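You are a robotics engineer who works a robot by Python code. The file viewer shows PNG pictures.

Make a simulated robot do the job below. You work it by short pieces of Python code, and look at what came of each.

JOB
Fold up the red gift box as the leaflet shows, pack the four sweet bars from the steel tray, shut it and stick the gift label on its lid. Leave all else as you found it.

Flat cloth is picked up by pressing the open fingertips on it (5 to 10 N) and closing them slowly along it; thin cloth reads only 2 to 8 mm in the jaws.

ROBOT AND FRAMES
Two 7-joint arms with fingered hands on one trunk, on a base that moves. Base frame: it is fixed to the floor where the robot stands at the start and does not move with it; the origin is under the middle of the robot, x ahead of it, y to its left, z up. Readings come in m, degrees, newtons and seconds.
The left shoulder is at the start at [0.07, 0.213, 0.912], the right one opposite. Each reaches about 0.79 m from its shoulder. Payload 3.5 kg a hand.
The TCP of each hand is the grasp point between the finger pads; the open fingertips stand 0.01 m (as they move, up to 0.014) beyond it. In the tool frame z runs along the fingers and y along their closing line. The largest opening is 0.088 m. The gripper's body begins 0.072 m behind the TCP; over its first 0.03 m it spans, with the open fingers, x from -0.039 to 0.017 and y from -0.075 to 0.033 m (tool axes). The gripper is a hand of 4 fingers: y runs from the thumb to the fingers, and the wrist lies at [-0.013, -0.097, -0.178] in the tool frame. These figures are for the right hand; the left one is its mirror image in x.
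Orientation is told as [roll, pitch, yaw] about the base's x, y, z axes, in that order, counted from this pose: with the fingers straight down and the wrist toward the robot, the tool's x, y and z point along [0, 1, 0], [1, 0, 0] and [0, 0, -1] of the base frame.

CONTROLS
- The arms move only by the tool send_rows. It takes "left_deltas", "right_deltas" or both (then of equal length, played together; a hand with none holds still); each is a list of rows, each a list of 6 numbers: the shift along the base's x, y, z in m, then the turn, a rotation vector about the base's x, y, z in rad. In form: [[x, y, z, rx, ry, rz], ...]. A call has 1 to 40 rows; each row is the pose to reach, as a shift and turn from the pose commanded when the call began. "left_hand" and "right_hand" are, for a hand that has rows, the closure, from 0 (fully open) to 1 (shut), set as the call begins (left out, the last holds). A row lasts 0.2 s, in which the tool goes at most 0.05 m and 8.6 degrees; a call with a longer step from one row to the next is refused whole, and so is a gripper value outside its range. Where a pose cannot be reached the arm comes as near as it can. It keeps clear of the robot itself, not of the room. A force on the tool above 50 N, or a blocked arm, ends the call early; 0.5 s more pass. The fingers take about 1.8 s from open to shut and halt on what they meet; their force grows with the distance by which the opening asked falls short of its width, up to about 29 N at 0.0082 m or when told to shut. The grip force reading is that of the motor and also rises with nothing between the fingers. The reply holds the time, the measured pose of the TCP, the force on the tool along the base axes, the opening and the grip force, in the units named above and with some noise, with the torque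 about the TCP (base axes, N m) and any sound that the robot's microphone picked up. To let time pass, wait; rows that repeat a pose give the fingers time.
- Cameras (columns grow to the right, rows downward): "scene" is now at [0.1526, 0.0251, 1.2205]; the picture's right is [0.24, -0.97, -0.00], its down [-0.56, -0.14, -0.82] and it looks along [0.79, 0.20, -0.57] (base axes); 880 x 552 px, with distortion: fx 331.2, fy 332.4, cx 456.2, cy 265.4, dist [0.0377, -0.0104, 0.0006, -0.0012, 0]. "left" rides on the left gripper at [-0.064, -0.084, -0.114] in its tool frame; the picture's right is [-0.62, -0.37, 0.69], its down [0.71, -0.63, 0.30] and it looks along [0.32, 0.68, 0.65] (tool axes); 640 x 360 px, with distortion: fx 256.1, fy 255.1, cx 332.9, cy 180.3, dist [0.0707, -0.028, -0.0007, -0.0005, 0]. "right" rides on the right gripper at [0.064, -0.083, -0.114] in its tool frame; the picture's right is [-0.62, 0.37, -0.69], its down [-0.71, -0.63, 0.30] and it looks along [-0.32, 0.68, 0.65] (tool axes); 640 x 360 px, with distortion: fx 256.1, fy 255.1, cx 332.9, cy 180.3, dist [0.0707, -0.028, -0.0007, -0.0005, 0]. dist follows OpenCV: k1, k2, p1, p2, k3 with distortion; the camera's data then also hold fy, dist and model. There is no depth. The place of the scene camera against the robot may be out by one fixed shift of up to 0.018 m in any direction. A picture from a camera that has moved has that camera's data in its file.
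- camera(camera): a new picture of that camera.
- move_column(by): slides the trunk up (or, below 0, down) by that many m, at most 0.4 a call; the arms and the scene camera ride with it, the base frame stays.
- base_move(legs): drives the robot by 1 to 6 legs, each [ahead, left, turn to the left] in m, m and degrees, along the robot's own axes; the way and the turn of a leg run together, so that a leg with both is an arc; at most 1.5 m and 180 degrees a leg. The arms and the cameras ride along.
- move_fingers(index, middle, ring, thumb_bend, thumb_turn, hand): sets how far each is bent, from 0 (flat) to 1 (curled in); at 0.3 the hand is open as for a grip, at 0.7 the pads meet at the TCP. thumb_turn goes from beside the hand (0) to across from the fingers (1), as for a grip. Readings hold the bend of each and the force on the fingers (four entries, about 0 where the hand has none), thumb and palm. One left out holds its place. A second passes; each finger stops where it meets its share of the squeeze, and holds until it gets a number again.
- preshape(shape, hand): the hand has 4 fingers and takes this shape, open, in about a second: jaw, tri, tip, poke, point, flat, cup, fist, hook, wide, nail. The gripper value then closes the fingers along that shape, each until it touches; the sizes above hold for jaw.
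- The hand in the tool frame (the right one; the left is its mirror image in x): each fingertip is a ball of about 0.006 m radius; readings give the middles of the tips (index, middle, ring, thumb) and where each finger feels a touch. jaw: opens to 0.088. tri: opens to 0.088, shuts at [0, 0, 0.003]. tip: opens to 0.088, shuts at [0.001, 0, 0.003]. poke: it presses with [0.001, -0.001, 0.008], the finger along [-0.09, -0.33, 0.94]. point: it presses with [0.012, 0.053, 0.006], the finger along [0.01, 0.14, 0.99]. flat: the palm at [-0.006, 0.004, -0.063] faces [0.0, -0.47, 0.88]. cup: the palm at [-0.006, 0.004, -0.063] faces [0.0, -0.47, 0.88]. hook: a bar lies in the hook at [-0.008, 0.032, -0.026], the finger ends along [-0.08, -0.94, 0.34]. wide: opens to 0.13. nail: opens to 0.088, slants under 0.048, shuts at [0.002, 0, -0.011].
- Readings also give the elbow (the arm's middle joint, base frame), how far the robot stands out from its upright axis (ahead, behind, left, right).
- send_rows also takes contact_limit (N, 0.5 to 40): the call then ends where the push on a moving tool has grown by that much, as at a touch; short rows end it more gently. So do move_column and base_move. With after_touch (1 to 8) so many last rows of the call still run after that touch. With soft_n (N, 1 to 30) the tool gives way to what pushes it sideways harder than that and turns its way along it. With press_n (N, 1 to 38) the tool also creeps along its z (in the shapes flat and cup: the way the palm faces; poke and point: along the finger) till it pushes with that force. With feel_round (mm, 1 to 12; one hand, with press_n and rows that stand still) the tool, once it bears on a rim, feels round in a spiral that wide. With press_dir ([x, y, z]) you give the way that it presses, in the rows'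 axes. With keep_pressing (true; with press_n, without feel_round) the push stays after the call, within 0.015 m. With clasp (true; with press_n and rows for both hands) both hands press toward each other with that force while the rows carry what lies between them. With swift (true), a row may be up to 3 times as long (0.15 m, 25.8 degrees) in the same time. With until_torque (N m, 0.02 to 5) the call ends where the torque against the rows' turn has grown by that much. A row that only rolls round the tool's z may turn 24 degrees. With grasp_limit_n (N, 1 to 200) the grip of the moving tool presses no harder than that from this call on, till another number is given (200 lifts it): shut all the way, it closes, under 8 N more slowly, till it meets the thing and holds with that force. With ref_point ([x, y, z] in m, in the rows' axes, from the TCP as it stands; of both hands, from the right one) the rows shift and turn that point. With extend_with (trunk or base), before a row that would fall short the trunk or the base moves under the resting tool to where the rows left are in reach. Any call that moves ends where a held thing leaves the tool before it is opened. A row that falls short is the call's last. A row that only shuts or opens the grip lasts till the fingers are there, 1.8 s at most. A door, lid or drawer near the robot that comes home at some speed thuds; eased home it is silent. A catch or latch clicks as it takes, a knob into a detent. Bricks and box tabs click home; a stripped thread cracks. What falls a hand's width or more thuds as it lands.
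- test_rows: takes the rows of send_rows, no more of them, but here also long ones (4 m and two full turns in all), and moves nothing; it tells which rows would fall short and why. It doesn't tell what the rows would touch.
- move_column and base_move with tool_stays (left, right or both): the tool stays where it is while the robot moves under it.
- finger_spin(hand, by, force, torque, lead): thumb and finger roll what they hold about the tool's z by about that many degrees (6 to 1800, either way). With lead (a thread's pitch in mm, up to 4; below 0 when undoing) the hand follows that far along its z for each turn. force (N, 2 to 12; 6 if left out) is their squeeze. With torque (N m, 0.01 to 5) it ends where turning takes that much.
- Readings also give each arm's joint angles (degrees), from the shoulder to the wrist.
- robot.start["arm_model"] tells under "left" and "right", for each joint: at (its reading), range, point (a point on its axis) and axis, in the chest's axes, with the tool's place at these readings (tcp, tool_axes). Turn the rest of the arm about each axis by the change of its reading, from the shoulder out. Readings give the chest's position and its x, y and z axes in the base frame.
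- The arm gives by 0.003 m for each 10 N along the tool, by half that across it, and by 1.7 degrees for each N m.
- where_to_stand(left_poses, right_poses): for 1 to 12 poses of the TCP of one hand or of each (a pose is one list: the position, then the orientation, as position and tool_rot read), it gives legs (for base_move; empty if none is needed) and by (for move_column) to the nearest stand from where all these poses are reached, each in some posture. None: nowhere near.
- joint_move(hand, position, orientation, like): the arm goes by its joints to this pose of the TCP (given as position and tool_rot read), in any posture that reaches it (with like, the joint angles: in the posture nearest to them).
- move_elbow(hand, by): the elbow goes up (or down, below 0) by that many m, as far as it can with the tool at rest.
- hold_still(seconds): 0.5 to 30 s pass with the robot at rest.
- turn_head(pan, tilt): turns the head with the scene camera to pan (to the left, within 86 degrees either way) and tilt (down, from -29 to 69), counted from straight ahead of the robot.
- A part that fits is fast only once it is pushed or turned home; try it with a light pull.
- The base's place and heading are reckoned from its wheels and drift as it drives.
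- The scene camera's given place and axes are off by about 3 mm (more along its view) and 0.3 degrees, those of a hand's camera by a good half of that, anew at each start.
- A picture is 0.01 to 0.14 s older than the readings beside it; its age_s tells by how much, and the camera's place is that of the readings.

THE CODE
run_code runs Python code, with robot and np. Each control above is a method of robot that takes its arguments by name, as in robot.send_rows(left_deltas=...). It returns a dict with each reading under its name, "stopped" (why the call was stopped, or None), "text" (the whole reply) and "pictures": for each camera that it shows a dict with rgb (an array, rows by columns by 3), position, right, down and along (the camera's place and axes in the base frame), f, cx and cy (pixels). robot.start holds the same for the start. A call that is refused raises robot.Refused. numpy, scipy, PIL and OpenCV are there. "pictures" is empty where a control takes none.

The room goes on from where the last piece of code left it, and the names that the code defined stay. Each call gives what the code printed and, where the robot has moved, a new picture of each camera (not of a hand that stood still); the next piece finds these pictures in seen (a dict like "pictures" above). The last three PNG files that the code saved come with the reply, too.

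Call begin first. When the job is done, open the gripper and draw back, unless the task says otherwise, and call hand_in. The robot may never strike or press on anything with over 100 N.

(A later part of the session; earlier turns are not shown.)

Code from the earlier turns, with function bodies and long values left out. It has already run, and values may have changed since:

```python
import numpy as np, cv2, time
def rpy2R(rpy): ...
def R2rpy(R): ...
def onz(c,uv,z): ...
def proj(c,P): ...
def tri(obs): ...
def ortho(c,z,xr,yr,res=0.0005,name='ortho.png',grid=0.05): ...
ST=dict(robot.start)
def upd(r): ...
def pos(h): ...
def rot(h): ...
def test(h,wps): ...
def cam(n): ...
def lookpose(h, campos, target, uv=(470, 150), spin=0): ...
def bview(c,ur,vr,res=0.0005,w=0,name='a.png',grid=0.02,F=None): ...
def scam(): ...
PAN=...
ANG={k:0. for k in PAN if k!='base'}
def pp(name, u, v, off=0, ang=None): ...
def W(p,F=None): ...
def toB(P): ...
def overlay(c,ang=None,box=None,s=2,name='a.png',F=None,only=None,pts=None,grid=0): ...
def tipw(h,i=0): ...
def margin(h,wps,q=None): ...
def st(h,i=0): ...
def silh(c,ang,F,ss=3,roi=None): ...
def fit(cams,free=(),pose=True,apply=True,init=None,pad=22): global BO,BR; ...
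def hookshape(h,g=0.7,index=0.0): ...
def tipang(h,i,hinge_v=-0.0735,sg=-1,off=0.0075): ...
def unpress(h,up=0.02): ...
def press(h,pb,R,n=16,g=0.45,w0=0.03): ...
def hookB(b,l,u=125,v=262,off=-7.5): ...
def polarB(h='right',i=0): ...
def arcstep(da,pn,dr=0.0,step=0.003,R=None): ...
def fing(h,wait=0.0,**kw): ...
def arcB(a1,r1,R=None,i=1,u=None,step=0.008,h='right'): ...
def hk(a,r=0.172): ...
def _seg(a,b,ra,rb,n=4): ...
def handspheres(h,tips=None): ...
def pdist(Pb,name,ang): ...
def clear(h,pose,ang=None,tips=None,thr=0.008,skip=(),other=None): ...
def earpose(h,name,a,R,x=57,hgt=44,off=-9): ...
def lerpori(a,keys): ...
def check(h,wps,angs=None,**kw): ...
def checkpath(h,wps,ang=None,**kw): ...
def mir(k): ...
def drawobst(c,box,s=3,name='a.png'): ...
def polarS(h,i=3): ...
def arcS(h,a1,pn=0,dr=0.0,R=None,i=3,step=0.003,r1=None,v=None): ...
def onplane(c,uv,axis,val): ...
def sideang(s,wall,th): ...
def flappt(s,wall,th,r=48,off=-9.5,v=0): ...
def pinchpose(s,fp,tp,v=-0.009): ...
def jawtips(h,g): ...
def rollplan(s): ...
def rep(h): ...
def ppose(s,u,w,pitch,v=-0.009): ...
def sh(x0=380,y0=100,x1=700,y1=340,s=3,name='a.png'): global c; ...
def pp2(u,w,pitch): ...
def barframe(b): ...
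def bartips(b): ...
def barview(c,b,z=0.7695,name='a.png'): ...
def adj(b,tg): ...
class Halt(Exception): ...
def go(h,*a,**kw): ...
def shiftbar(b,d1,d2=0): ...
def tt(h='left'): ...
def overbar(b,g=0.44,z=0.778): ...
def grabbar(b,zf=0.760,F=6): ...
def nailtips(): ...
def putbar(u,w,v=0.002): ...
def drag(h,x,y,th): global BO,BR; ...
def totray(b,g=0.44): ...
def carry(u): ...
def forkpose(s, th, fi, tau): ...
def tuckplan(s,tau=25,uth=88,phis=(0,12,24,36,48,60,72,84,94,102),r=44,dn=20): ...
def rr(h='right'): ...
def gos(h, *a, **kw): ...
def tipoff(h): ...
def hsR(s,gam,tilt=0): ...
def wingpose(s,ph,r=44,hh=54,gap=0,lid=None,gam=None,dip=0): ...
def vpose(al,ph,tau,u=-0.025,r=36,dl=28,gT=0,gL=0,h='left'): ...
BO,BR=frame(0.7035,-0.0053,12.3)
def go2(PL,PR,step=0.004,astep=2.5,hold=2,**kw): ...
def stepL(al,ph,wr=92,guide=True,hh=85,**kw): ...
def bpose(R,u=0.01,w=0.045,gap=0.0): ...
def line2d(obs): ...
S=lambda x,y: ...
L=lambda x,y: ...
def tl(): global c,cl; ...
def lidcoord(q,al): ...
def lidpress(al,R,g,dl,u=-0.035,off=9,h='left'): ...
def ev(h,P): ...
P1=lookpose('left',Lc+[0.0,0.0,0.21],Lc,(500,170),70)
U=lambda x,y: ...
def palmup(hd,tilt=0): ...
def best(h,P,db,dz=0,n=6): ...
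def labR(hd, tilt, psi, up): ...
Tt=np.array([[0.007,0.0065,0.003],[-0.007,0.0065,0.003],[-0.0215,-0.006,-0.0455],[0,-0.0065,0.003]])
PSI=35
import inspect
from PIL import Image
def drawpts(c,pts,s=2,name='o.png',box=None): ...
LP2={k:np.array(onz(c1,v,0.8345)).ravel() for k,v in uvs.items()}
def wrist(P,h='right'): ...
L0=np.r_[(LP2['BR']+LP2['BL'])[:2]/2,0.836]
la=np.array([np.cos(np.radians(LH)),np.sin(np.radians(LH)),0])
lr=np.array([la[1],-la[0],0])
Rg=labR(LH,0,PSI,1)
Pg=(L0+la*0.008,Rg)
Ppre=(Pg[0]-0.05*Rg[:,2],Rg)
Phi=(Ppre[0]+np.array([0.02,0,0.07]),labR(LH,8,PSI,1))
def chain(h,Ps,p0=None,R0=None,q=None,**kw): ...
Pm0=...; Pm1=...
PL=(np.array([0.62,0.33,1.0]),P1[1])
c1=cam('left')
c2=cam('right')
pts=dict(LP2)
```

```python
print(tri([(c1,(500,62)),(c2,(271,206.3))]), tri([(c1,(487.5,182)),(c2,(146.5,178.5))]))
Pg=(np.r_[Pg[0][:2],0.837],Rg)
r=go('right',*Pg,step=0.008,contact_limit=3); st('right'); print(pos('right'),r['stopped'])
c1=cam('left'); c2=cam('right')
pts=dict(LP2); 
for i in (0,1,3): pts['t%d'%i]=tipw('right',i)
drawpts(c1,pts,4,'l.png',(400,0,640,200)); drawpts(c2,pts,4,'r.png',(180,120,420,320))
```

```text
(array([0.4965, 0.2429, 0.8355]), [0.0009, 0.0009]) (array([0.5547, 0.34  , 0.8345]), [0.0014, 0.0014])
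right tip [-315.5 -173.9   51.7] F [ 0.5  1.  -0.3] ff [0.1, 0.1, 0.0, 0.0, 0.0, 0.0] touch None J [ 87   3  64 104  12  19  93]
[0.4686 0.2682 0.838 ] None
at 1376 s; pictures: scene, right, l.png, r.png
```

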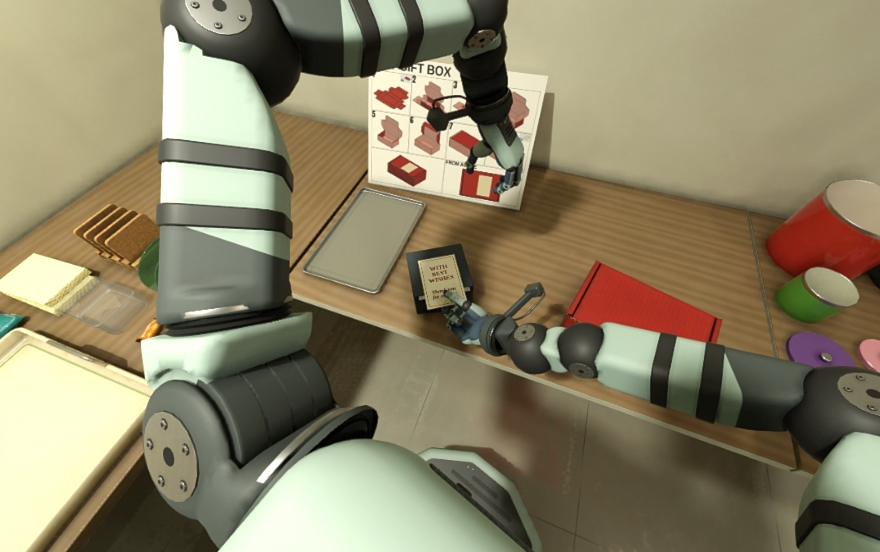

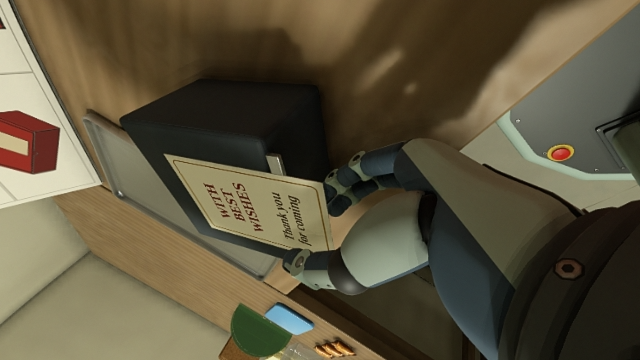

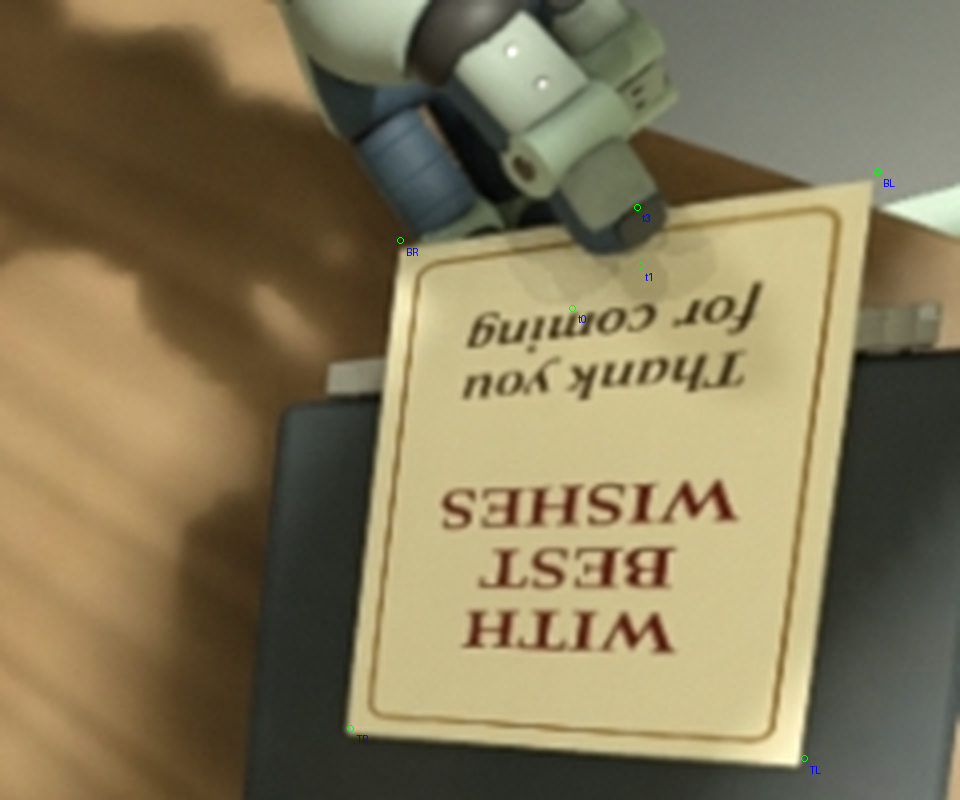

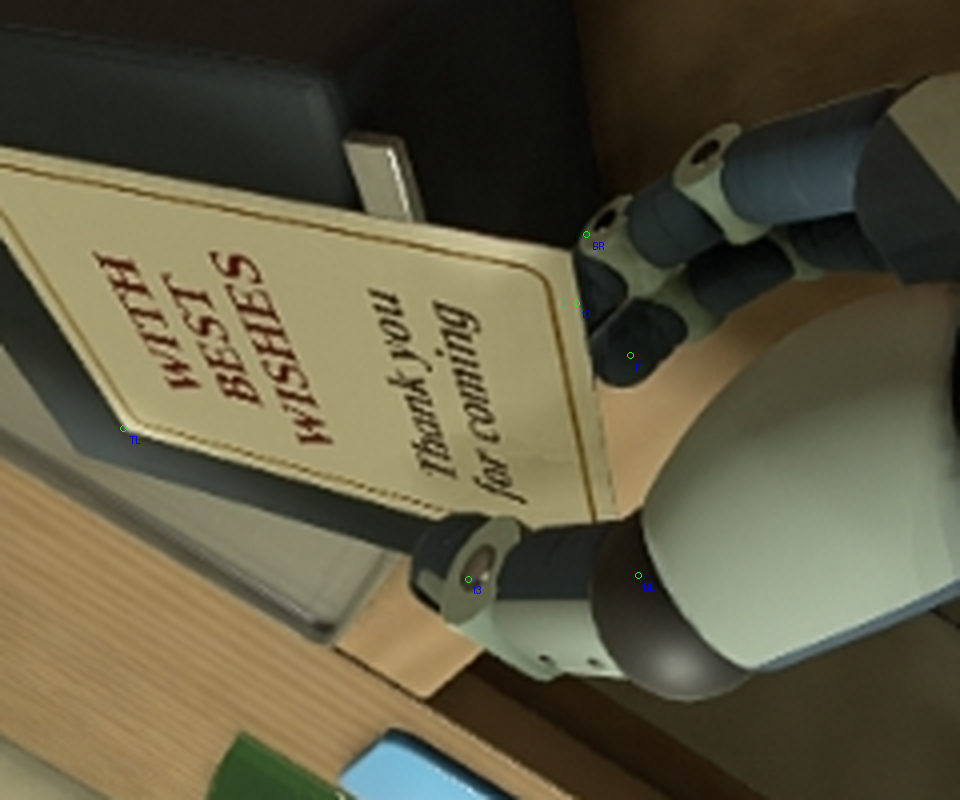

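```python
for z in (0.835,0.836,0.837,0.838): 
    p=np.array(onz(c2,(323.0,181.4),z)).ravel(); print(z,np.round(p,4),np.round([(p-L0)@lr*1000,(p-L0)@la*1000],1))
Pg=(np.r_[(L0+la*0.0105)[:2],0.836],Rg)
r=go('right',*Pg,step=0.004,contact_limit=3,right_hand=0.8); st('right'); print(pos('right'),r['stopped'])
r=robot.send_rows(right_deltas=[[0]*6]*6,right_hand=1.0,grasp_limit_n=12); upd(r); print(r['text'])
c1=cam('left'); c2=cam('right')
pts=dict(LP2); 
for i in (0,1,3): pts['t%d'%i]=tipw('right',i)
drawpts(c1,pts,4,'l.png',(400,0,640,200)); drawpts(c2,pts,4,'r.png',(180,120,420,320))
```

```text
0.835 [0.4957 0.2434 0.835 ] [36.5  1.3]
0.836 [0.4962 0.2424 0.836 ] [37.4  0.7]
0.837 [0.4968 0.2414 0.837 ] [38.4  0.2]
0.838 [0.4973 0.2404 0.838 ] [39.4 -0.4]
right tip [-317.  -173.6   62. ] F [-0.4  0.6  0. ] ff [0.0, 0.1, 0.0, 0.0, 0.1, 0.0] touch None J [ 87   2  64 104  12  19  93]
[0.4683 0.27   0.8367] None
time_s: 1379.6
left_position: [0.619, 0.3311, 1.0009]
left_tool_rot: [5.7, 22.5, -68.9]
left_ft_force: [0.5, 0.4, 0.5]
left_mean force: [0.01, 0.02, 0.05]
left_wrist_torque: [-0.03, 0.01, -0.02]
left_gripper_width: 0.0439
left_grasp_force: 0.1
left_shape: jaw
left_bend: [0.51, 0.5, 0.51, 0.5, 1.0]
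left_finger forces: [0.0, 0.0, 0.0, 0.0, 0.0, 0.1]
left_fingertips: [[-0.0047, 0.0286, 0.003], [0.01, 0.0281, 0.0031], [0.0226, 0.0281, 0.0002], [-0.0004, -0.0273, 0.0015]]
left_joint angles: [135.1, 34.0, 46.3, 81.7, 62.6, -42.6, -124.1]
left_elbow: [0.3478, 0.3753, 1.2692]
right_position: [0.4683, 0.2699, 0.8366]
right_tool_rot: [83.4, 89.6, -2.8]
right_ft_force: [0.2, 0.6, 0.4]
right_mean force: [0.17, 0.0, 0.09]
right_wrist_torque: [-0.05, 0.01, 0.01]
right_gripper_width: 0.0003
right_grasp_force: 12.2
right_shape: tri
right_bend: [0.7, 0.71, 1.0, 0.7, 1.0]
right_finger forces: [6.8, 5.5, 0.1, 0.0, 12.1, 0.1]
right_fingertips: [[0.0077, 0.0017, 0.0032], [-0.009, 0.0029, 0.0032], [-0.0206, -0.0062, -0.0522], [-0.0005, -0.0058, 0.0028]]
right_touch: [[0.0083, -0.0018, 0.0026], [-0.0092, -0.0011, 0.0025], -, [-0.0003, -0.002, 0.0034]]
right_joint angles: [87.1, 2.4, 64.3, 103.9, 11.6, 19.4, 92.7]
right_elbow: [0.5502, -0.1541, 1.0729]
right joints allow a turn about the tool's z of: [170.0, -60.0]
trunk travel left (down, up): [-0.661, 0.179]
robot x, y, heading: [0.1544, -0.0265, 11.0]
stands out: [0.573, 0.265, 0.44, 0.277]
chest position: [0.1584, -0.0257, 1.0988]
chest axes: [[0.9824, 0.1868, -0.0034], [-0.1868, 0.9824, -0.0013], [0.0031, 0.0019, 1.0]]
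head pan, tilt: [35.0, 55.0]
stops so far: 1, the hardest at 51 N
at 1380 s; pictures: scene, right, l.png, r.png
```

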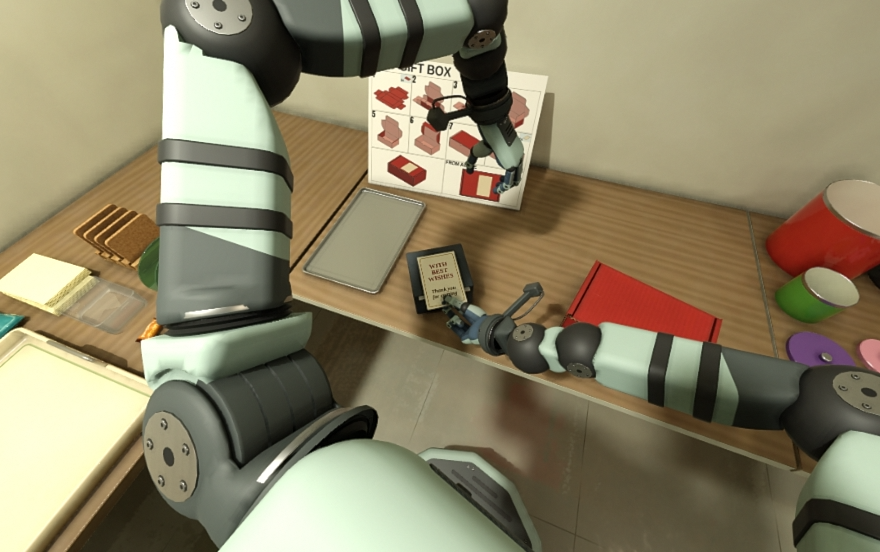

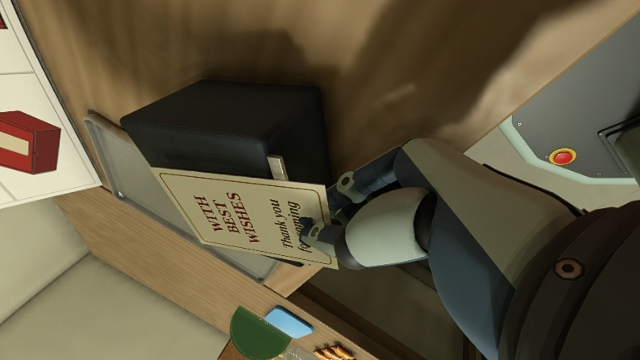

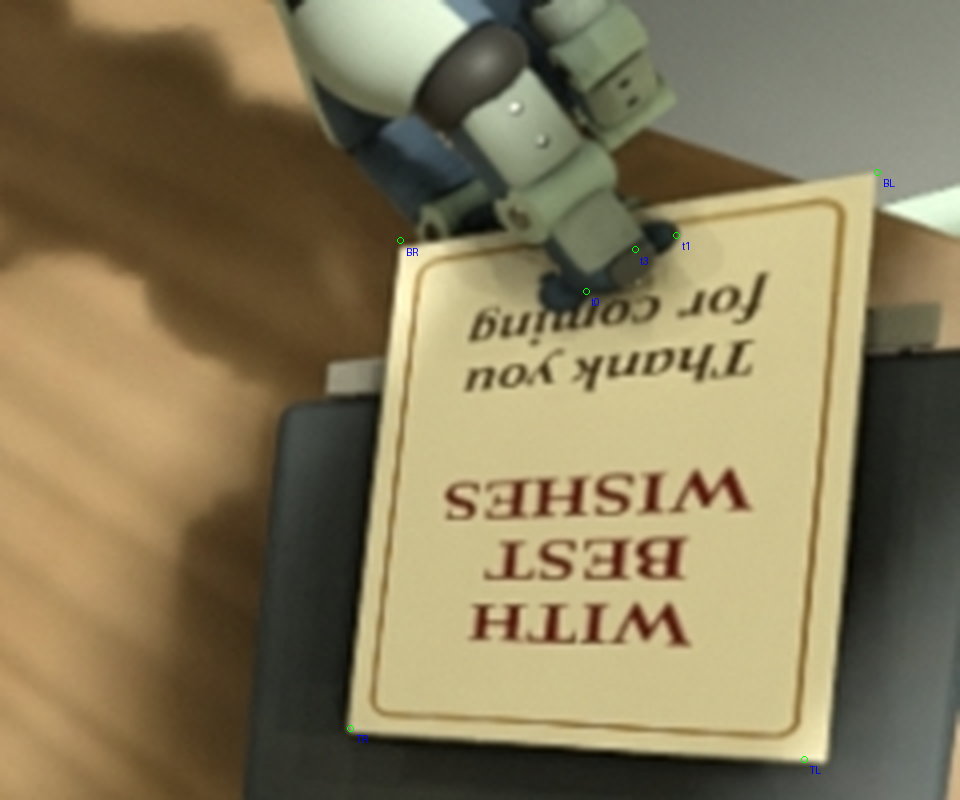

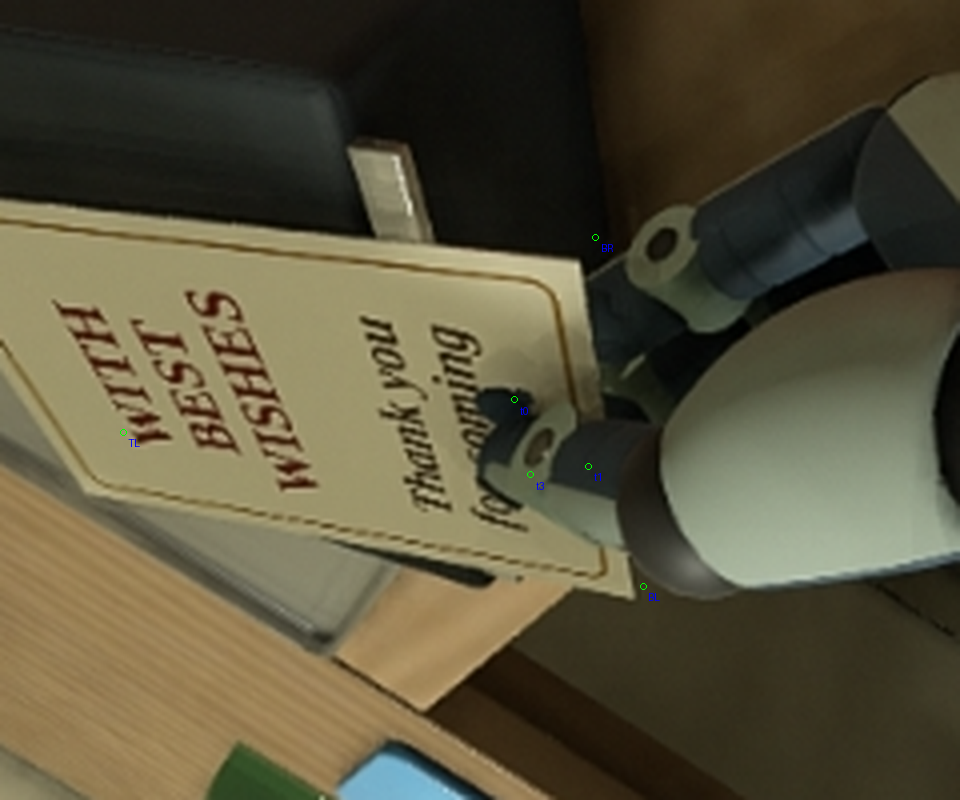

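```python
r=go('right',Pg[0]+np.array([0,0,0.015]),Rg,step=0.003,contact_limit=5); st('right'); print(r['stopped'])
if not r['stopped']:
    r=go('right',Pg[0]+np.array([0,0,0.05])-la*0.01,Rg,step=0.006,contact_limit=5); st('right'); print(r['stopped'])
c1=cam('left'); c2=cam('right')
Image.fromarray(c1['rgb']).crop((400,0,640,200)).resize((960,800),Image.LANCZOS).save('l.png')
Image.fromarray(c2['rgb']).crop((120,120,400,320)).resize((1120,800),Image.LANCZOS).save('r.png')
```

```text
right tip [-318.3 -170.7   85.3] F [-0.7  0.2 -0.2] ff [7.0, 5.7, 0.0, 0.0, 12.6, 0.0] touch [[0.0089, -0.0019, 0.0027], [-0.009, -0.0018, 0.0029], None, [-0.0001, -0.0025, 0.0027]] J [ 89   3  66 105  13  19  95]
None
right tip [-309.9 -181.   121.2] F [-0.6  0.6  0.3] ff [7.8, 5.3, 0.0, 0.0, 13.1, 0.1] touch [[0.0059, -0.0016, 0.003], [-0.009, -0.0012, 0.0025], None, [0.0, -0.0018, 0.0033]] J [ 94   5  69 111  18  20 100]
None
at 1384 s; pictures: scene, right, l.png, r.png
```

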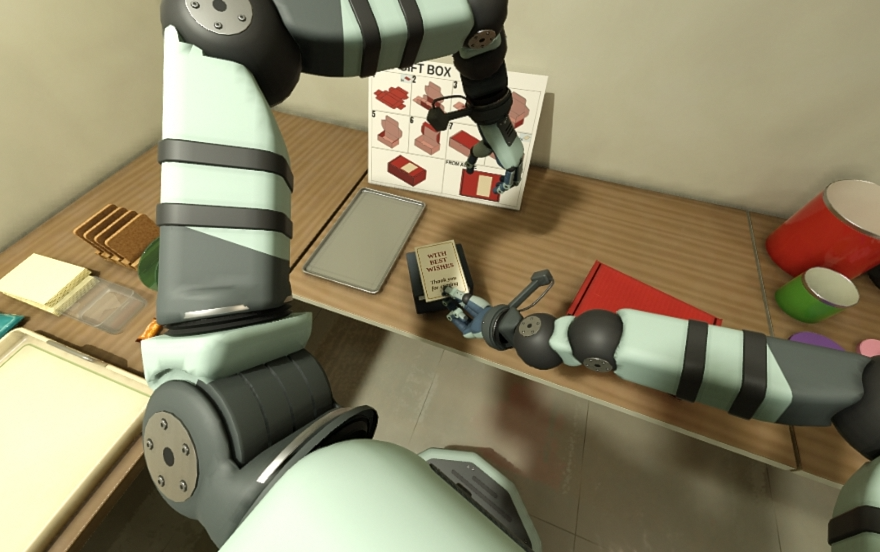

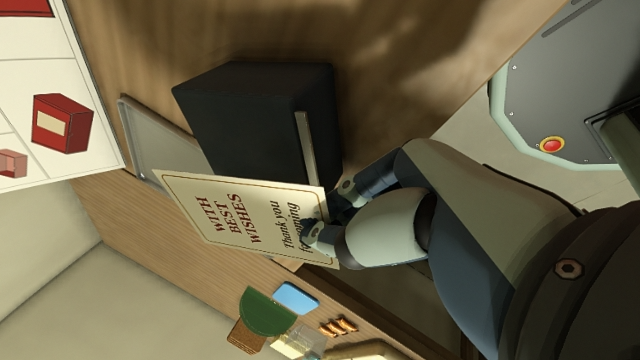

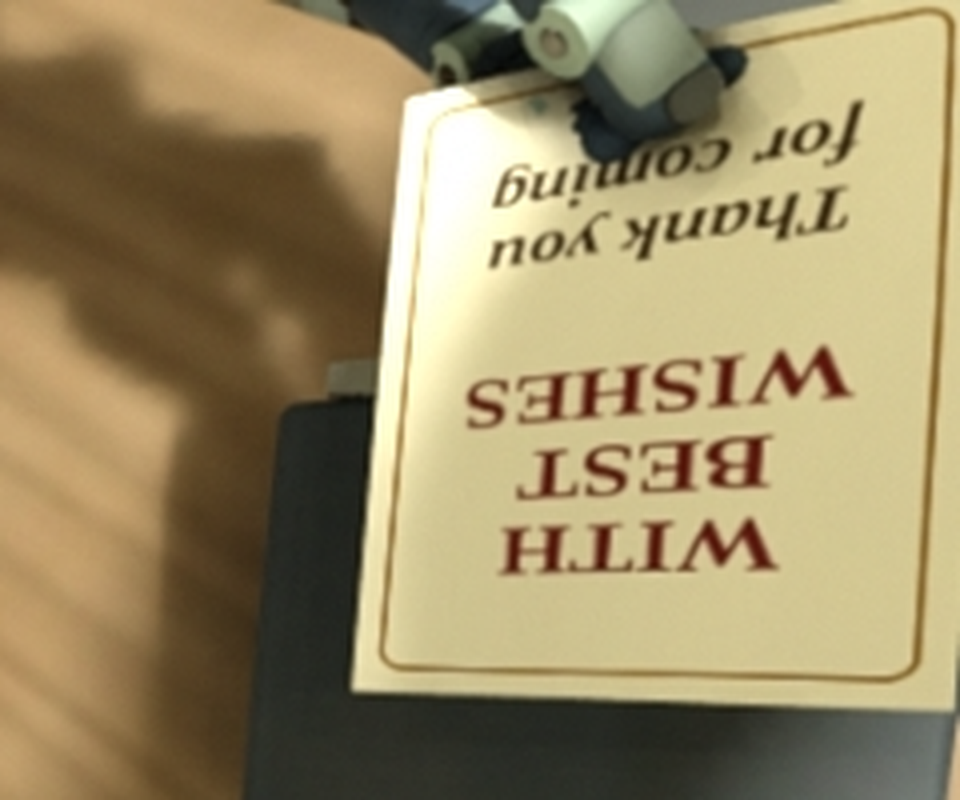

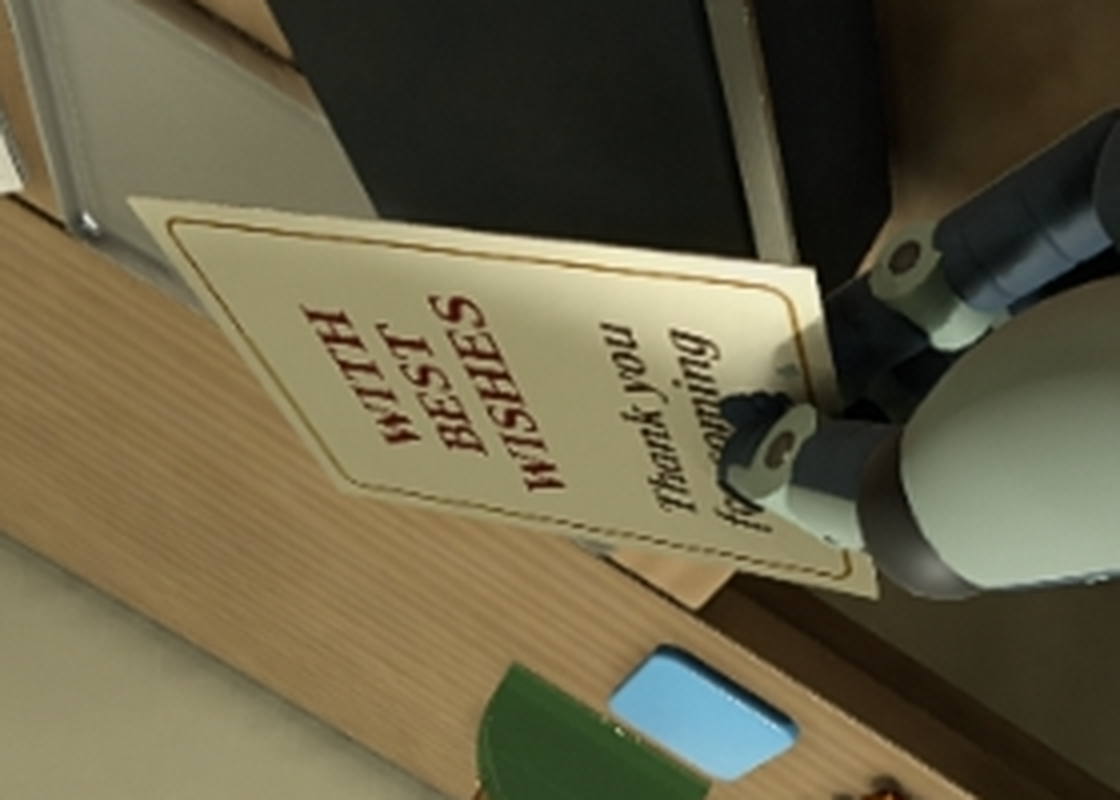

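```python
import cv2
from scipy.optimize import least_squares
from scipy.spatial.transform import Rotation as Rot
from scipy.ndimage import map_coordinates
LW,LL=0.0762,0.1145
LC=np.array([[LW/2,-LL/2,0],[-LW/2,-LL/2,0],[-LW/2,LL/2,0],[LW/2,LL/2,0]]) # BR,BL,TL,TR
def labfit(obs,p0,R0):
    def res(x):
        R=R0@Rot.from_rotvec(x[3:]).as_matrix(); p=p0+x[:3]; o=[]
        for c,uv in obs:
            for k,w in enumerate(uv):
                if w is not None: o+=list(np.array(proj(c,p+R@LC[k])).ravel()-np.array(w))
        return o
    s=least_squares(res,np.zeros(6),x_scale=[.001]*3+[.01]*3); x=s.x
    return p0+x[:3],R0@Rot.from_rotvec(x[3:]).as_matrix(),np.round(s.fun,1)
def z4(x,y,o=(120,120),s=4): return (o[0]+x/s-.5,o[1]+y/s-.5)
uvR=[z4(815,268),z4(879,599),z4(343,492),z4(127,197)]
R0=np.column_stack([lr,la,[0,0,1]]); p0=pos('right')+la*0.047
pl,Rl,e=labfit([(c2,uvR)],p0,R0); print(e)
print('centre',np.round((pl-pos('right'))@R0*1000,1),'rot',np.round(Rot.from_matrix(R0.T@Rl).as_rotvec(degrees=True),1))
uvL=[z4(406,98,(400,0)),None,z4(954,710,(400,0)),z4(352,691,(400,0))]
pl2,Rl2,e=labfit([(c2,uvR),(c1,uvL)],p0,R0); print(e)
print('centre',np.round((pl2-pos('right'))@R0*1000,1),'rot',np.round(Rot.from_matrix(R0.T@Rl2).as_rotvec(degrees=True),1))
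LT=(rot('right').T@(pl-pos('right')),rot('right').T@Rl)
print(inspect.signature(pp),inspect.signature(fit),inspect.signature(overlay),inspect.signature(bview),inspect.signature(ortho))
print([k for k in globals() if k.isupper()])
try: print(PAN['lid'])
except Exception as e: print(e)
for a,b in [(0,285),(0,150),(100,285),(-100,285)]: print(a,b,np.round(pp('lid',a,b,0,ANG)*1000,1))
```

```text
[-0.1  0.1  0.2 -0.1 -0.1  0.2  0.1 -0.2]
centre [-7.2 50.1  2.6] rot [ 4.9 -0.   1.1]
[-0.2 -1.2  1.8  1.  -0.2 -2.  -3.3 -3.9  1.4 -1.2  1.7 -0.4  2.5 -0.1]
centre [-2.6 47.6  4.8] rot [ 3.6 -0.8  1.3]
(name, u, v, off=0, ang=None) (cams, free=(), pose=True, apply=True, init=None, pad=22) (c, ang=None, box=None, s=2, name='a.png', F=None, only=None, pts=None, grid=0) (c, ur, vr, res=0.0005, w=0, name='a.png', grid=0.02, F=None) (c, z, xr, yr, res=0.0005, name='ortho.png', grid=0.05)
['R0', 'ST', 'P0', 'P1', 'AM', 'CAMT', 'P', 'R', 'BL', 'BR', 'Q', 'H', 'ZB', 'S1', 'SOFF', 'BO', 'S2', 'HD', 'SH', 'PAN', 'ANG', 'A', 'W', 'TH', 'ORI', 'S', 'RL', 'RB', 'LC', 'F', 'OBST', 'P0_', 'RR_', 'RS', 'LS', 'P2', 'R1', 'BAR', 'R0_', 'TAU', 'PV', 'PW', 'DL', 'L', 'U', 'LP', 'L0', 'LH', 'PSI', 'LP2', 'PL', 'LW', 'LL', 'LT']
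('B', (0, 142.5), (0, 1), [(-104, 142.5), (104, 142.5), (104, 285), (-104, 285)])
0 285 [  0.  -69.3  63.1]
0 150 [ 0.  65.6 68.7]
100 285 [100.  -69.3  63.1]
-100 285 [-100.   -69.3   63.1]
at 1384 s; pictures: none, as the robot has not moved
```

```python
import types
def names(co):
    s=set(co.co_names)
    for c in co.co_consts:
        if isinstance(c,types.CodeType): s|=names(c)
    return s
for nm in ['R0','LC','p0','e','q','pl','Rl','LT','LW','LL','PL','wrist','chain','z4','pts','Rot','c1','c2','cs','cl','cr','r','z','p','f','i','k','a','b','names']:
    u=[k for k,f_ in list(globals().items()) if isinstance(f_,types.FunctionType) and f_.__globals__ is globals() and nm in names(f_.__code__)]
    if u: print(nm,u)
```

```text
R0 ['rpy2R', 'R2rpy', 'lookpose', 'ORI']
LC ['labfit']
Rot ['rpy2R', 'R2rpy', 'ik', 'rv', 'Rv', 'labfit']
cl ['tl']
names ['names']
at 1384 s; pictures: none, as the robot has not moved
```

```python
Rlab0=R0.copy()
R0=np.array([[0,1,0],[1,0,0],[0,0,-1.]])
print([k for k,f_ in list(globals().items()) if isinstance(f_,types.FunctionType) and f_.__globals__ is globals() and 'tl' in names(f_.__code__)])
print(np.round(rot('right'),3)); print(np.round(Rg,3))
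print(np.round(rot('right').T@np.array(c2['along']),2), np.round(rot('right').T@(np.array(c2['position'])-pos('right')),4))
print(np.round(rot('left').T@np.array(c1['along']),2))
LT=(rot('right').T@(pl-pos('right')),rot('right').T@Rl); print(np.round(LT[0]*1000,1)); print(np.round(LT[1],3))
T3=np.array(ST['right_touch'][0]),np.array(ST['right_touch'][1]),np.array(ST['right_touch'][3])
print('touch in label frame',[np.round(LT[1].T@(t-LT[0])*1000,1) for t in T3])
```

```text
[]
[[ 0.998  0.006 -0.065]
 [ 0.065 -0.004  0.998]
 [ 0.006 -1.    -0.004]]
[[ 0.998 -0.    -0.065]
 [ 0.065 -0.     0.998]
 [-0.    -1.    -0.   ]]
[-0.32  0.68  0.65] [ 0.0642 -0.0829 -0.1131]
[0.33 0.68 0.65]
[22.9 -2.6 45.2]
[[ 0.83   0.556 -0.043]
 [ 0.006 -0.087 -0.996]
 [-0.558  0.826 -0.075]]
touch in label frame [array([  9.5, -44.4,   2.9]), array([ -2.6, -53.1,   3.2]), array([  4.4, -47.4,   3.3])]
at 1384 s; pictures: none, as the robot has not moved
```

```python
LT=(rot('right').T@(pl2-pos('right')),rot('right').T@Rl2)
def labpose(u,vfar,wfar,tilt,yaw=0,roll=0):
    # tool pose that puts the label's far-edge middle at (u,vfar,wfar) with nose-down tilt
    Rl=BR@Rot.from_euler('z',yaw,degrees=True).as_matrix()@Rot.from_euler('x',-tilt,degrees=True).as_matrix()@Rot.from_euler('y',roll,degrees=True).as_matrix()
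    pc=W([u,vfar,wfar])-Rl@np.array([0,LL/2,0]); Rt=Rl@LT[1].T
    return (pc-Rt@LT[0],Rt)
print(np.round(BR,3))
for tl_ in (6,8,10,12,15):
    P_=labpose(0.02,0.056,0.0715,tl_)
    To=Tt+np.array([[0,.008,0],[0,.008,0],[0,0,0],[0,-.008,0]])
    print(tl_,np.round(toB(P_[0])*1000,1),clear('right',P_,tips=Tt,thr=0.03),clear('right',P_,tips=To,thr=0.03))
Pmid=(np.array([0.57,0.12,0.92]),labR(35,8,PSI,1)); Pbx0=labpose(0.02,0.056,0.125,10)
q=chain('right',[Pmid,Pbx0,labpose(0.02,0.056,0.0715,10)]); test('right',[Pmid,Pbx0])
```

```text
[[ 0.197  0.98   0.   ]
 [-0.98   0.197  0.   ]
 [ 0.     0.     1.   ]]
6 [ 21.4 -48.7  80.6] {'index-F': -6.1, 'ring-F': 1.7, 'middle-F': -6.3, 'thumbtip-F': 27.0, 'indextip-F': 19.3, 'middletip-F': 12.1, 'palm-F': 18.5, 'ringtip-F': 19.3, 'index-lid': -7.9, 'ring-lid': 8.5, 'middle-lid': -7.3, 'thumbtip-lid': 13.0, 'indextip-lid': -3.2, 'middletip-lid': -2.8, 'palm-lid': 25.4, 'ringtip-lid': 26.9, 'index-T': -6.6, 'ring-T': 7.2, 'middle-T': -5.7, 'thumbtip-T': 26.9, 'indextip-T': 15.0, 'middletip-T': 8.3, 'palm-T': 24.1, 'ringtip-T': 27.2} {'index-F': -7.6, 'ring-F': 1.7, 'middle-F': -7.8, 'indextip-F': 17.8, 'middletip-F': 10.7, 'palm-F': 18.5, 'ringtip-F': 19.3, 'index-lid': -1.8, 'ring-lid': 8.5, 'middle-lid': -0.8, 'thumbtip-lid': 20.8, 'indextip-lid': -7.1, 'middletip-lid': -6.2, 'palm-lid': 25.4, 'ringtip-lid': 26.9, 'index-T': -6.6, 'ring-T': 7.2, 'middle-T': -6.8, 'indextip-T': 12.5, 'middletip-T': 5.3, 'palm-T': 24.1, 'ringtip-T': 27.2}
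8 [ 21.4 -48.3  84.3] {'index-F': -6.2, 'ring-F': 1.9, 'middle-F': -6.5, 'indextip-F': 19.7, 'middletip-F': 12.7, 'palm-F': 18.8, 'ringtip-F': 23.3, 'index-lid': -5.2, 'ring-lid': 9.6, 'middle-lid': -5.4, 'thumbtip-lid': 16.5, 'indextip-lid': 0.5, 'middletip-lid': 1.1, 'palm-lid': 26.2, 'index-T': -4.4, 'ring-T': 8.8, 'middle-T': -4.7, 'thumbtip-T': 29.8, 'indextip-T': 16.3, 'middletip-T': 10.4, 'palm-T': 25.2} {'index-F': -8.0, 'ring-F': 1.9, 'middle-F': -8.3, 'indextip-F': 17.6, 'middletip-F': 10.5, 'palm-F': 18.8, 'ringtip-F': 23.3, 'index-lid': -5.7, 'ring-lid': 9.6, 'middle-lid': -5.0, 'thumbtip-lid': 24.3, 'indextip-lid': -7.3, 'middletip-lid': -6.7, 'palm-lid': 26.2, 'index-T': -6.8, 'ring-T': 8.8, 'middle-T': -7.1, 'indextip-T': 12.5, 'middletip-T': 5.5, 'palm-T': 25.2}
10 [ 21.4 -47.8  87.9] {'index-F': -5.4, 'ring-F': 3.5, 'middle-F': -6.4, 'indextip-F': 20.7, 'middletip-F': 14.2, 'palm-F': 19.8, 'ringtip-F': 27.5, 'index-lid': -1.1, 'ring-lid': 11.6, 'middle-lid': -1.5, 'thumbtip-lid': 20.0, 'indextip-lid': 4.2, 'middletip-lid': 5.0, 'palm-lid': 27.6, 'index-T': -0.3, 'ring-T': 11.3, 'middle-T': -1.0, 'indextip-T': 18.3, 'middletip-T': 13.1, 'palm-T': 26.9} {'index-F': -8.2, 'ring-F': 3.5, 'middle-F': -8.6, 'indextip-F': 17.5, 'middletip-F': 10.4, 'palm-F': 19.8, 'ringtip-F': 27.5, 'index-lid': -7.8, 'ring-lid': 11.6, 'middle-lid': -7.9, 'thumbtip-lid': 27.7, 'indextip-lid': -3.6, 'middletip-lid': -2.7, 'palm-lid': 27.6, 'index-T': -5.7, 'ring-T': 11.3, 'middle-T': -6.5, 'indextip-T': 13.2, 'middletip-T': 6.8, 'palm-T': 26.9}
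12 [ 21.4 -47.2  91.5] {'index-F': -1.6, 'ring-F': 6.5, 'middle-F': -3.4, 'indextip-F': 22.2, 'middletip-F': 16.3, 'palm-F': 21.6, 'index-lid': 3.0, 'ring-lid': 14.5, 'middle-lid': 2.3, 'thumbtip-lid': 23.4, 'indextip-lid': 7.8, 'middletip-lid': 8.9, 'palm-lid': 29.6, 'index-T': 4.1, 'ring-T': 14.5, 'middle-T': 3.2, 'indextip-T': 20.7, 'middletip-T': 16.2, 'palm-T': 29.1} {'index-F': -8.2, 'ring-F': 6.5, 'middle-F': -8.6, 'indextip-F': 17.9, 'middletip-F': 11.1, 'palm-F': 21.6, 'index-lid': -3.4, 'ring-lid': 14.5, 'middle-lid': -4.0, 'indextip-lid': 0.1, 'middletip-lid': 1.3, 'palm-lid': 29.6, 'index-T': -1.7, 'ring-T': 14.5, 'middle-T': -2.4, 'indextip-T': 14.6, 'middletip-T': 9.1, 'palm-T': 29.1}
15 [ 21.4 -46.   96.9] {'index-F': 5.0, 'ring-F': 12.3, 'middle-F': 2.6, 'indextip-F': 25.3, 'middletip-F': 20.4, 'palm-F': 25.4, 'index-lid': 9.4, 'ring-lid': 19.6, 'middle-lid': 8.6, 'thumbtip-lid': 28.5, 'indextip-lid': 13.3, 'middletip-lid': 14.7, 'index-T': 10.7, 'ring-T': 20.1, 'middle-T': 9.8, 'indextip-T': 24.9, 'middletip-T': 21.4} {'index-F': -1.6, 'ring-F': 12.3, 'middle-F': -3.1, 'indextip-F': 19.6, 'middletip-F': 13.8, 'palm-F': 25.4, 'index-lid': 3.1, 'ring-lid': 19.6, 'middle-lid': 2.6, 'indextip-lid': 5.7, 'middletip-lid': 7.2, 'index-T': 4.8, 'ring-T': 20.1, 'middle-T': 4.1, 'indextip-T': 17.8, 'middletip-T': 13.7}
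[0.57 0.12 0.92] 18 [106  29  69 126  30  20 122]
[ 0.665 -0.034  0.904] 15 [109  52  63 128  36  19 127]
[ 0.665 -0.034  0.851] 17 [101  51  59 124  27  24 119]
every row is in reach
right fingertips at the last pose, as now bent (base frame): [[0.672, -0.038, 0.901], [0.661, -0.027, 0.903], [0.615, -0.059, 0.922], [0.669, -0.033, 0.91]]
at 1384 s; pictures: scene
```

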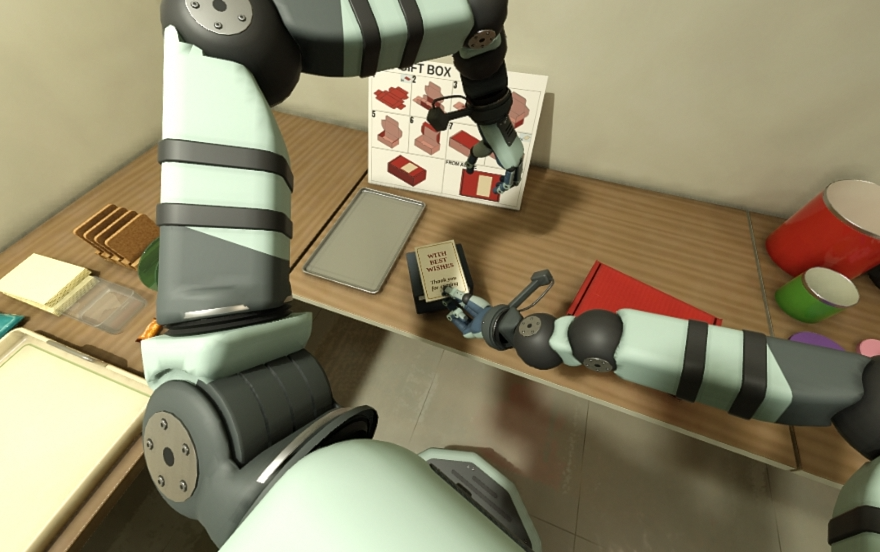

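```python
PL2=(np.array([0.63,0.36,1.0]),rpy2R([0,-0,-45]) if False else Rot.from_euler('z',35,degrees=True).as_matrix()@Rot.from_rotvec(np.radians(-0)*np.array([1,0,0])).as_matrix()@P1[1])
# find the panel centre from the scene and left pictures
cs=scam(); c1=cam('left')
pc_,e=tri([(cs,(482,185)),(c1,(372,333))]); print(pc_,e)
for cam_p in ([0.60,0.40,1.0],[0.62,0.40,0.98]):
  for sp in (0,30,-30,60,-60,90,-90):
    Pk=lookpose('left',np.array(cam_p),pc_,spin=sp); print(cam_p,sp,np.round(Pk[0],3),np.round(R2rpy(Pk[1])),min(margin('left',[Pk])[0]))
```

```text
[0.7843 0.4702 0.7951] [0.0003, 0.0003]
[0.6, 0.4, 1.0] 0 [0.689 0.506 0.929] [ 15. -14.   9.] 24
[0.6, 0.4, 1.0] 30 [0.718 0.487 0.949] [ 34.  -5. -16.] 24
[0.6, 0.4, 1.0] -30 [0.659 0.505 0.902] [ -6. -13.  35.] 23
[0.6, 0.4, 1.0] 60 [0.739 0.454 0.956] [ 48.  11. -38.] 26
[0.6, 0.4, 1.0] -60 [0.637 0.485 0.875] [-25.  -4.  60.] 23
[0.6, 0.4, 1.0] 90 [0.746 0.415 0.95 ] [ 56.  30. -56.] 26
[0.6, 0.4, 1.0] -90 [0.629 0.451 0.856] [-38.  12.  81.] 22
[0.62, 0.4, 0.98] 0 [0.707 0.509 0.911] [ 16. -13.   9.] 24
[0.62, 0.4, 0.98] 30 [0.736 0.49  0.93 ] [ 35.  -4. -16.] 25
[0.62, 0.4, 0.98] -30 [0.677 0.508 0.884] [ -5. -14.  36.] 23
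[0.62, 0.4, 0.98] 60 [0.758 0.457 0.937] [ 49.  12. -36.] 26
[0.62, 0.4, 0.98] -60 [0.655 0.488 0.857] [-24.  -5.  61.] 23
[0.62, 0.4, 0.98] 90 [0.766 0.419 0.929] [ 57.  31. -55.] 26
[0.62, 0.4, 0.98] -90 [0.647 0.455 0.837] [-38.  11.  82.] 23
at 1384 s; pictures: none, as the robot has not moved
```

```python
Pk=lookpose('left',np.array([0.56,0.38,1.06]),pc_,spin=60); print(np.round(Pk[0],3),np.round(R2rpy(Pk[1])),min(margin('left',[Pk])[0]))
gos('left',*Pk)
c1=cam('left'); Image.fromarray(c1['rgb']).crop((340,30,640,300)).resize((1200,1080),Image.LANCZOS).save('l.png'); st('right')
```

```text
[0.697 0.435 1.012] [ 47.  12. -37.] 24
right tip [-309.6 -178.8  121.4] F [ 0.1 -0.7  0.5] ff [7.4, 5.1, 0.1, 0.0, 12.7, 0.0] touch [[0.0061, -0.0024, 0.0032], [-0.0089, -0.0007, 0.0035], None, [-0.0012, -0.0027, 0.0029]] J [ 94   5  69 111  18  20 101]
at 1387 s; pictures: scene, left, l.png
```

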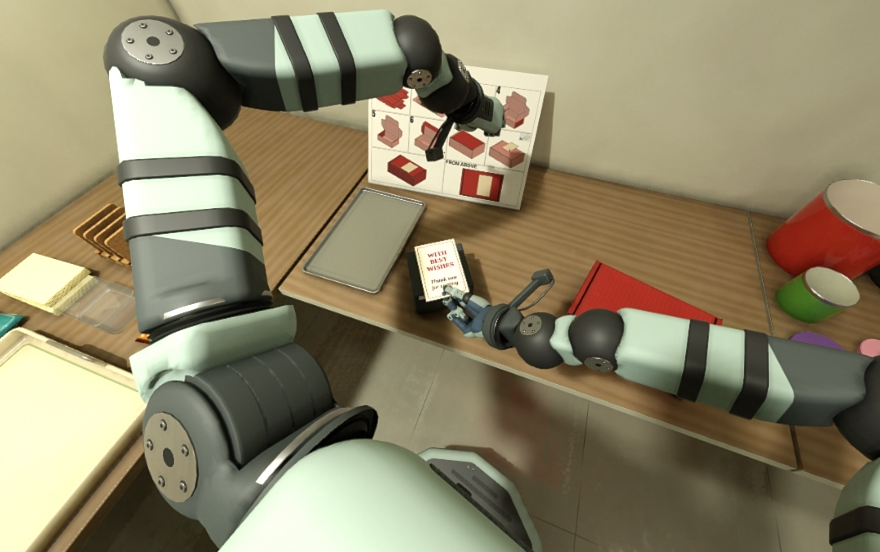

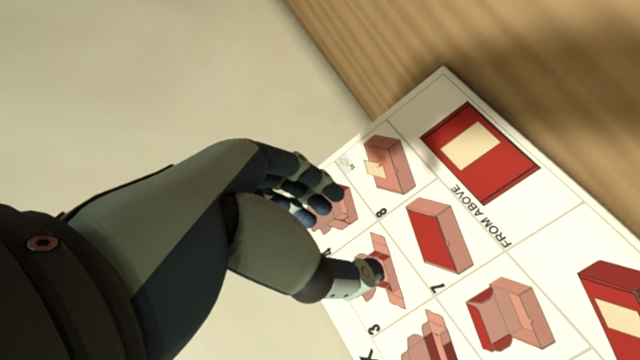

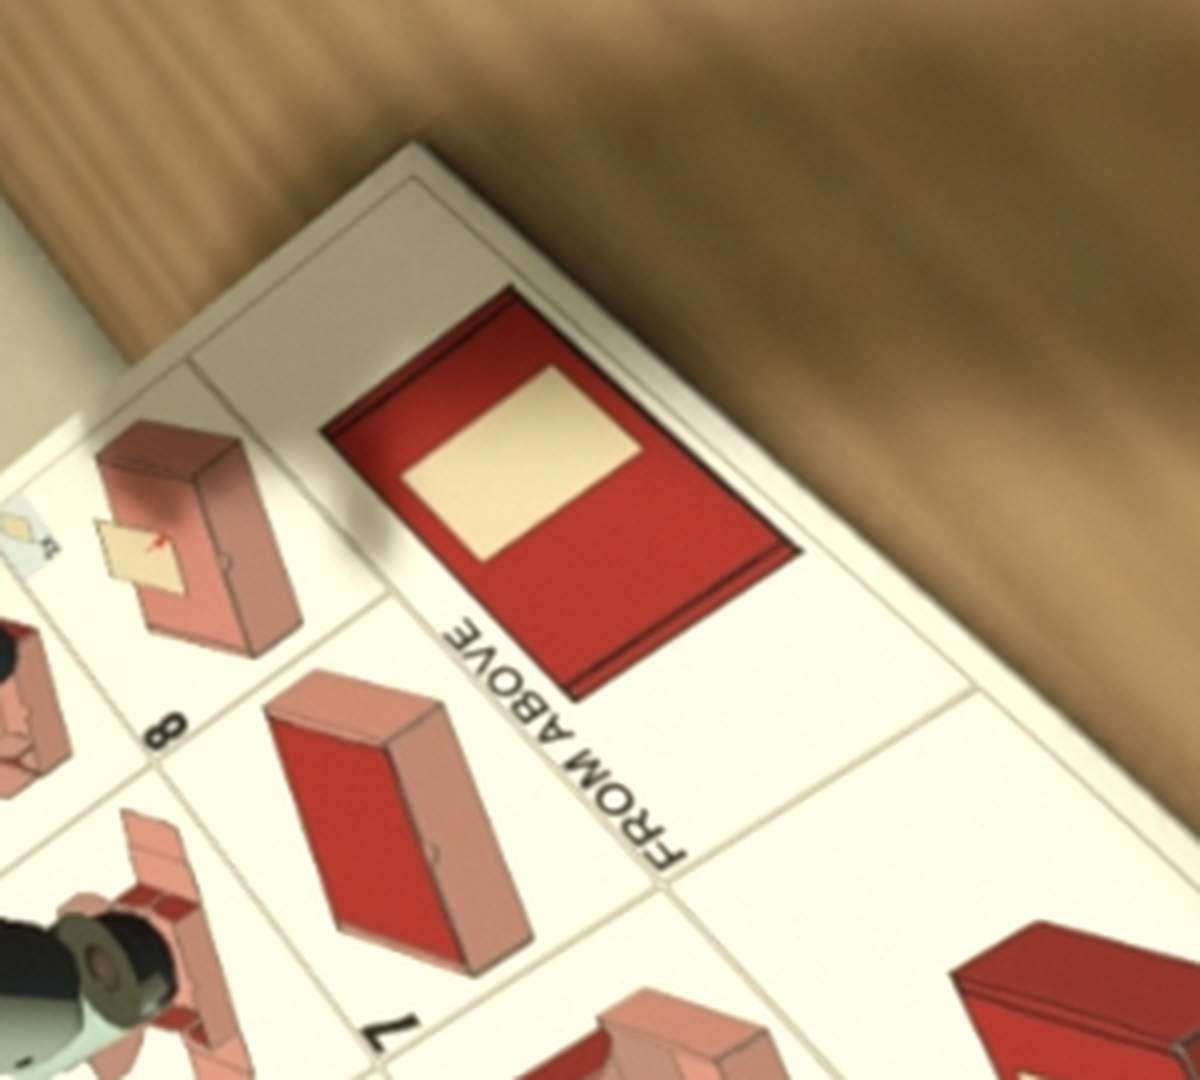

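```python
def und(c,uv):
    K=np.array([[c['f'],0,c['cx']],[0,c.get('fy',c['f']),c['cy']],[0,0,1.]]); return cv2.undistortPoints(np.array(uv,float).reshape(-1,1,2),K,np.array(c['dist'])).reshape(-1,2)
o=(340,30)
bx=und(c1,[z4(575,702,o),z4(321,431,o),z4(511,285,o),z4(803,551,o)]); lb=und(c1,[z4(483,563,o),z4(402,476,o),z4(552,365,o),z4(643,450,o)])
print(PAN.keys(),PAN['B'] if 'B' in PAN else None)
Hh=cv2.getPerspectiveTransform(bx.astype('f4'),np.array([[-114,73],[114,73],[114,-73],[-114,-73]],'f4'))
Lq=cv2.perspectiveTransform(lb.reshape(-1,1,2),Hh).reshape(-1,2); print(np.round(Lq,1),Lq.mean(0))
gos('left',np.array([0.66,0.30,1.02]),P1[1])
Pbx0=labpose(0.02,0.056,0.125,12)
go('right',wps=[Pmid,Pbx0],step=0.012,astep=3); st('right')
robot.turn_head(pan=-8,tilt=50)
c2=cam('right'); Image.fromarray(c2['rgb']).crop((120,120,400,320)).resize((1120,800),Image.LANCZOS).save('r.png')
```

```text
dict_keys(['base', 'F', 'B', 'FR', 'FL', 'BR', 'BL', 'SR', 'SL', 'RR', 'RL', 'IR', 'IL', 'lid', 'WR', 'WL', 'T']) ('base', (0, 73.5), (0, 1), [(-113, 73.5), (113, 73.5), (113, 142.5), (-113, 142.5)])
[[-17.8  56. ]
 [ 56.7  55.1]
 [ 56.5 -55.1]
 [-17.9 -55. ]] [19.3731  0.2383]
right tip [ 25.2 -42.3 141.7] F [ 0.2 -1.   0.4] ff [8.8, 5.6, 0.0, 0.0, 14.3, 0.0] touch [[0.0059, -0.002, 0.003], [-0.0094, -0.0008, 0.0038], None, [-0.0004, -0.0023, 0.0037]] J [111  52  64 128  39  16 130]
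at 1398 s; pictures: scene, right, left, r.png
```

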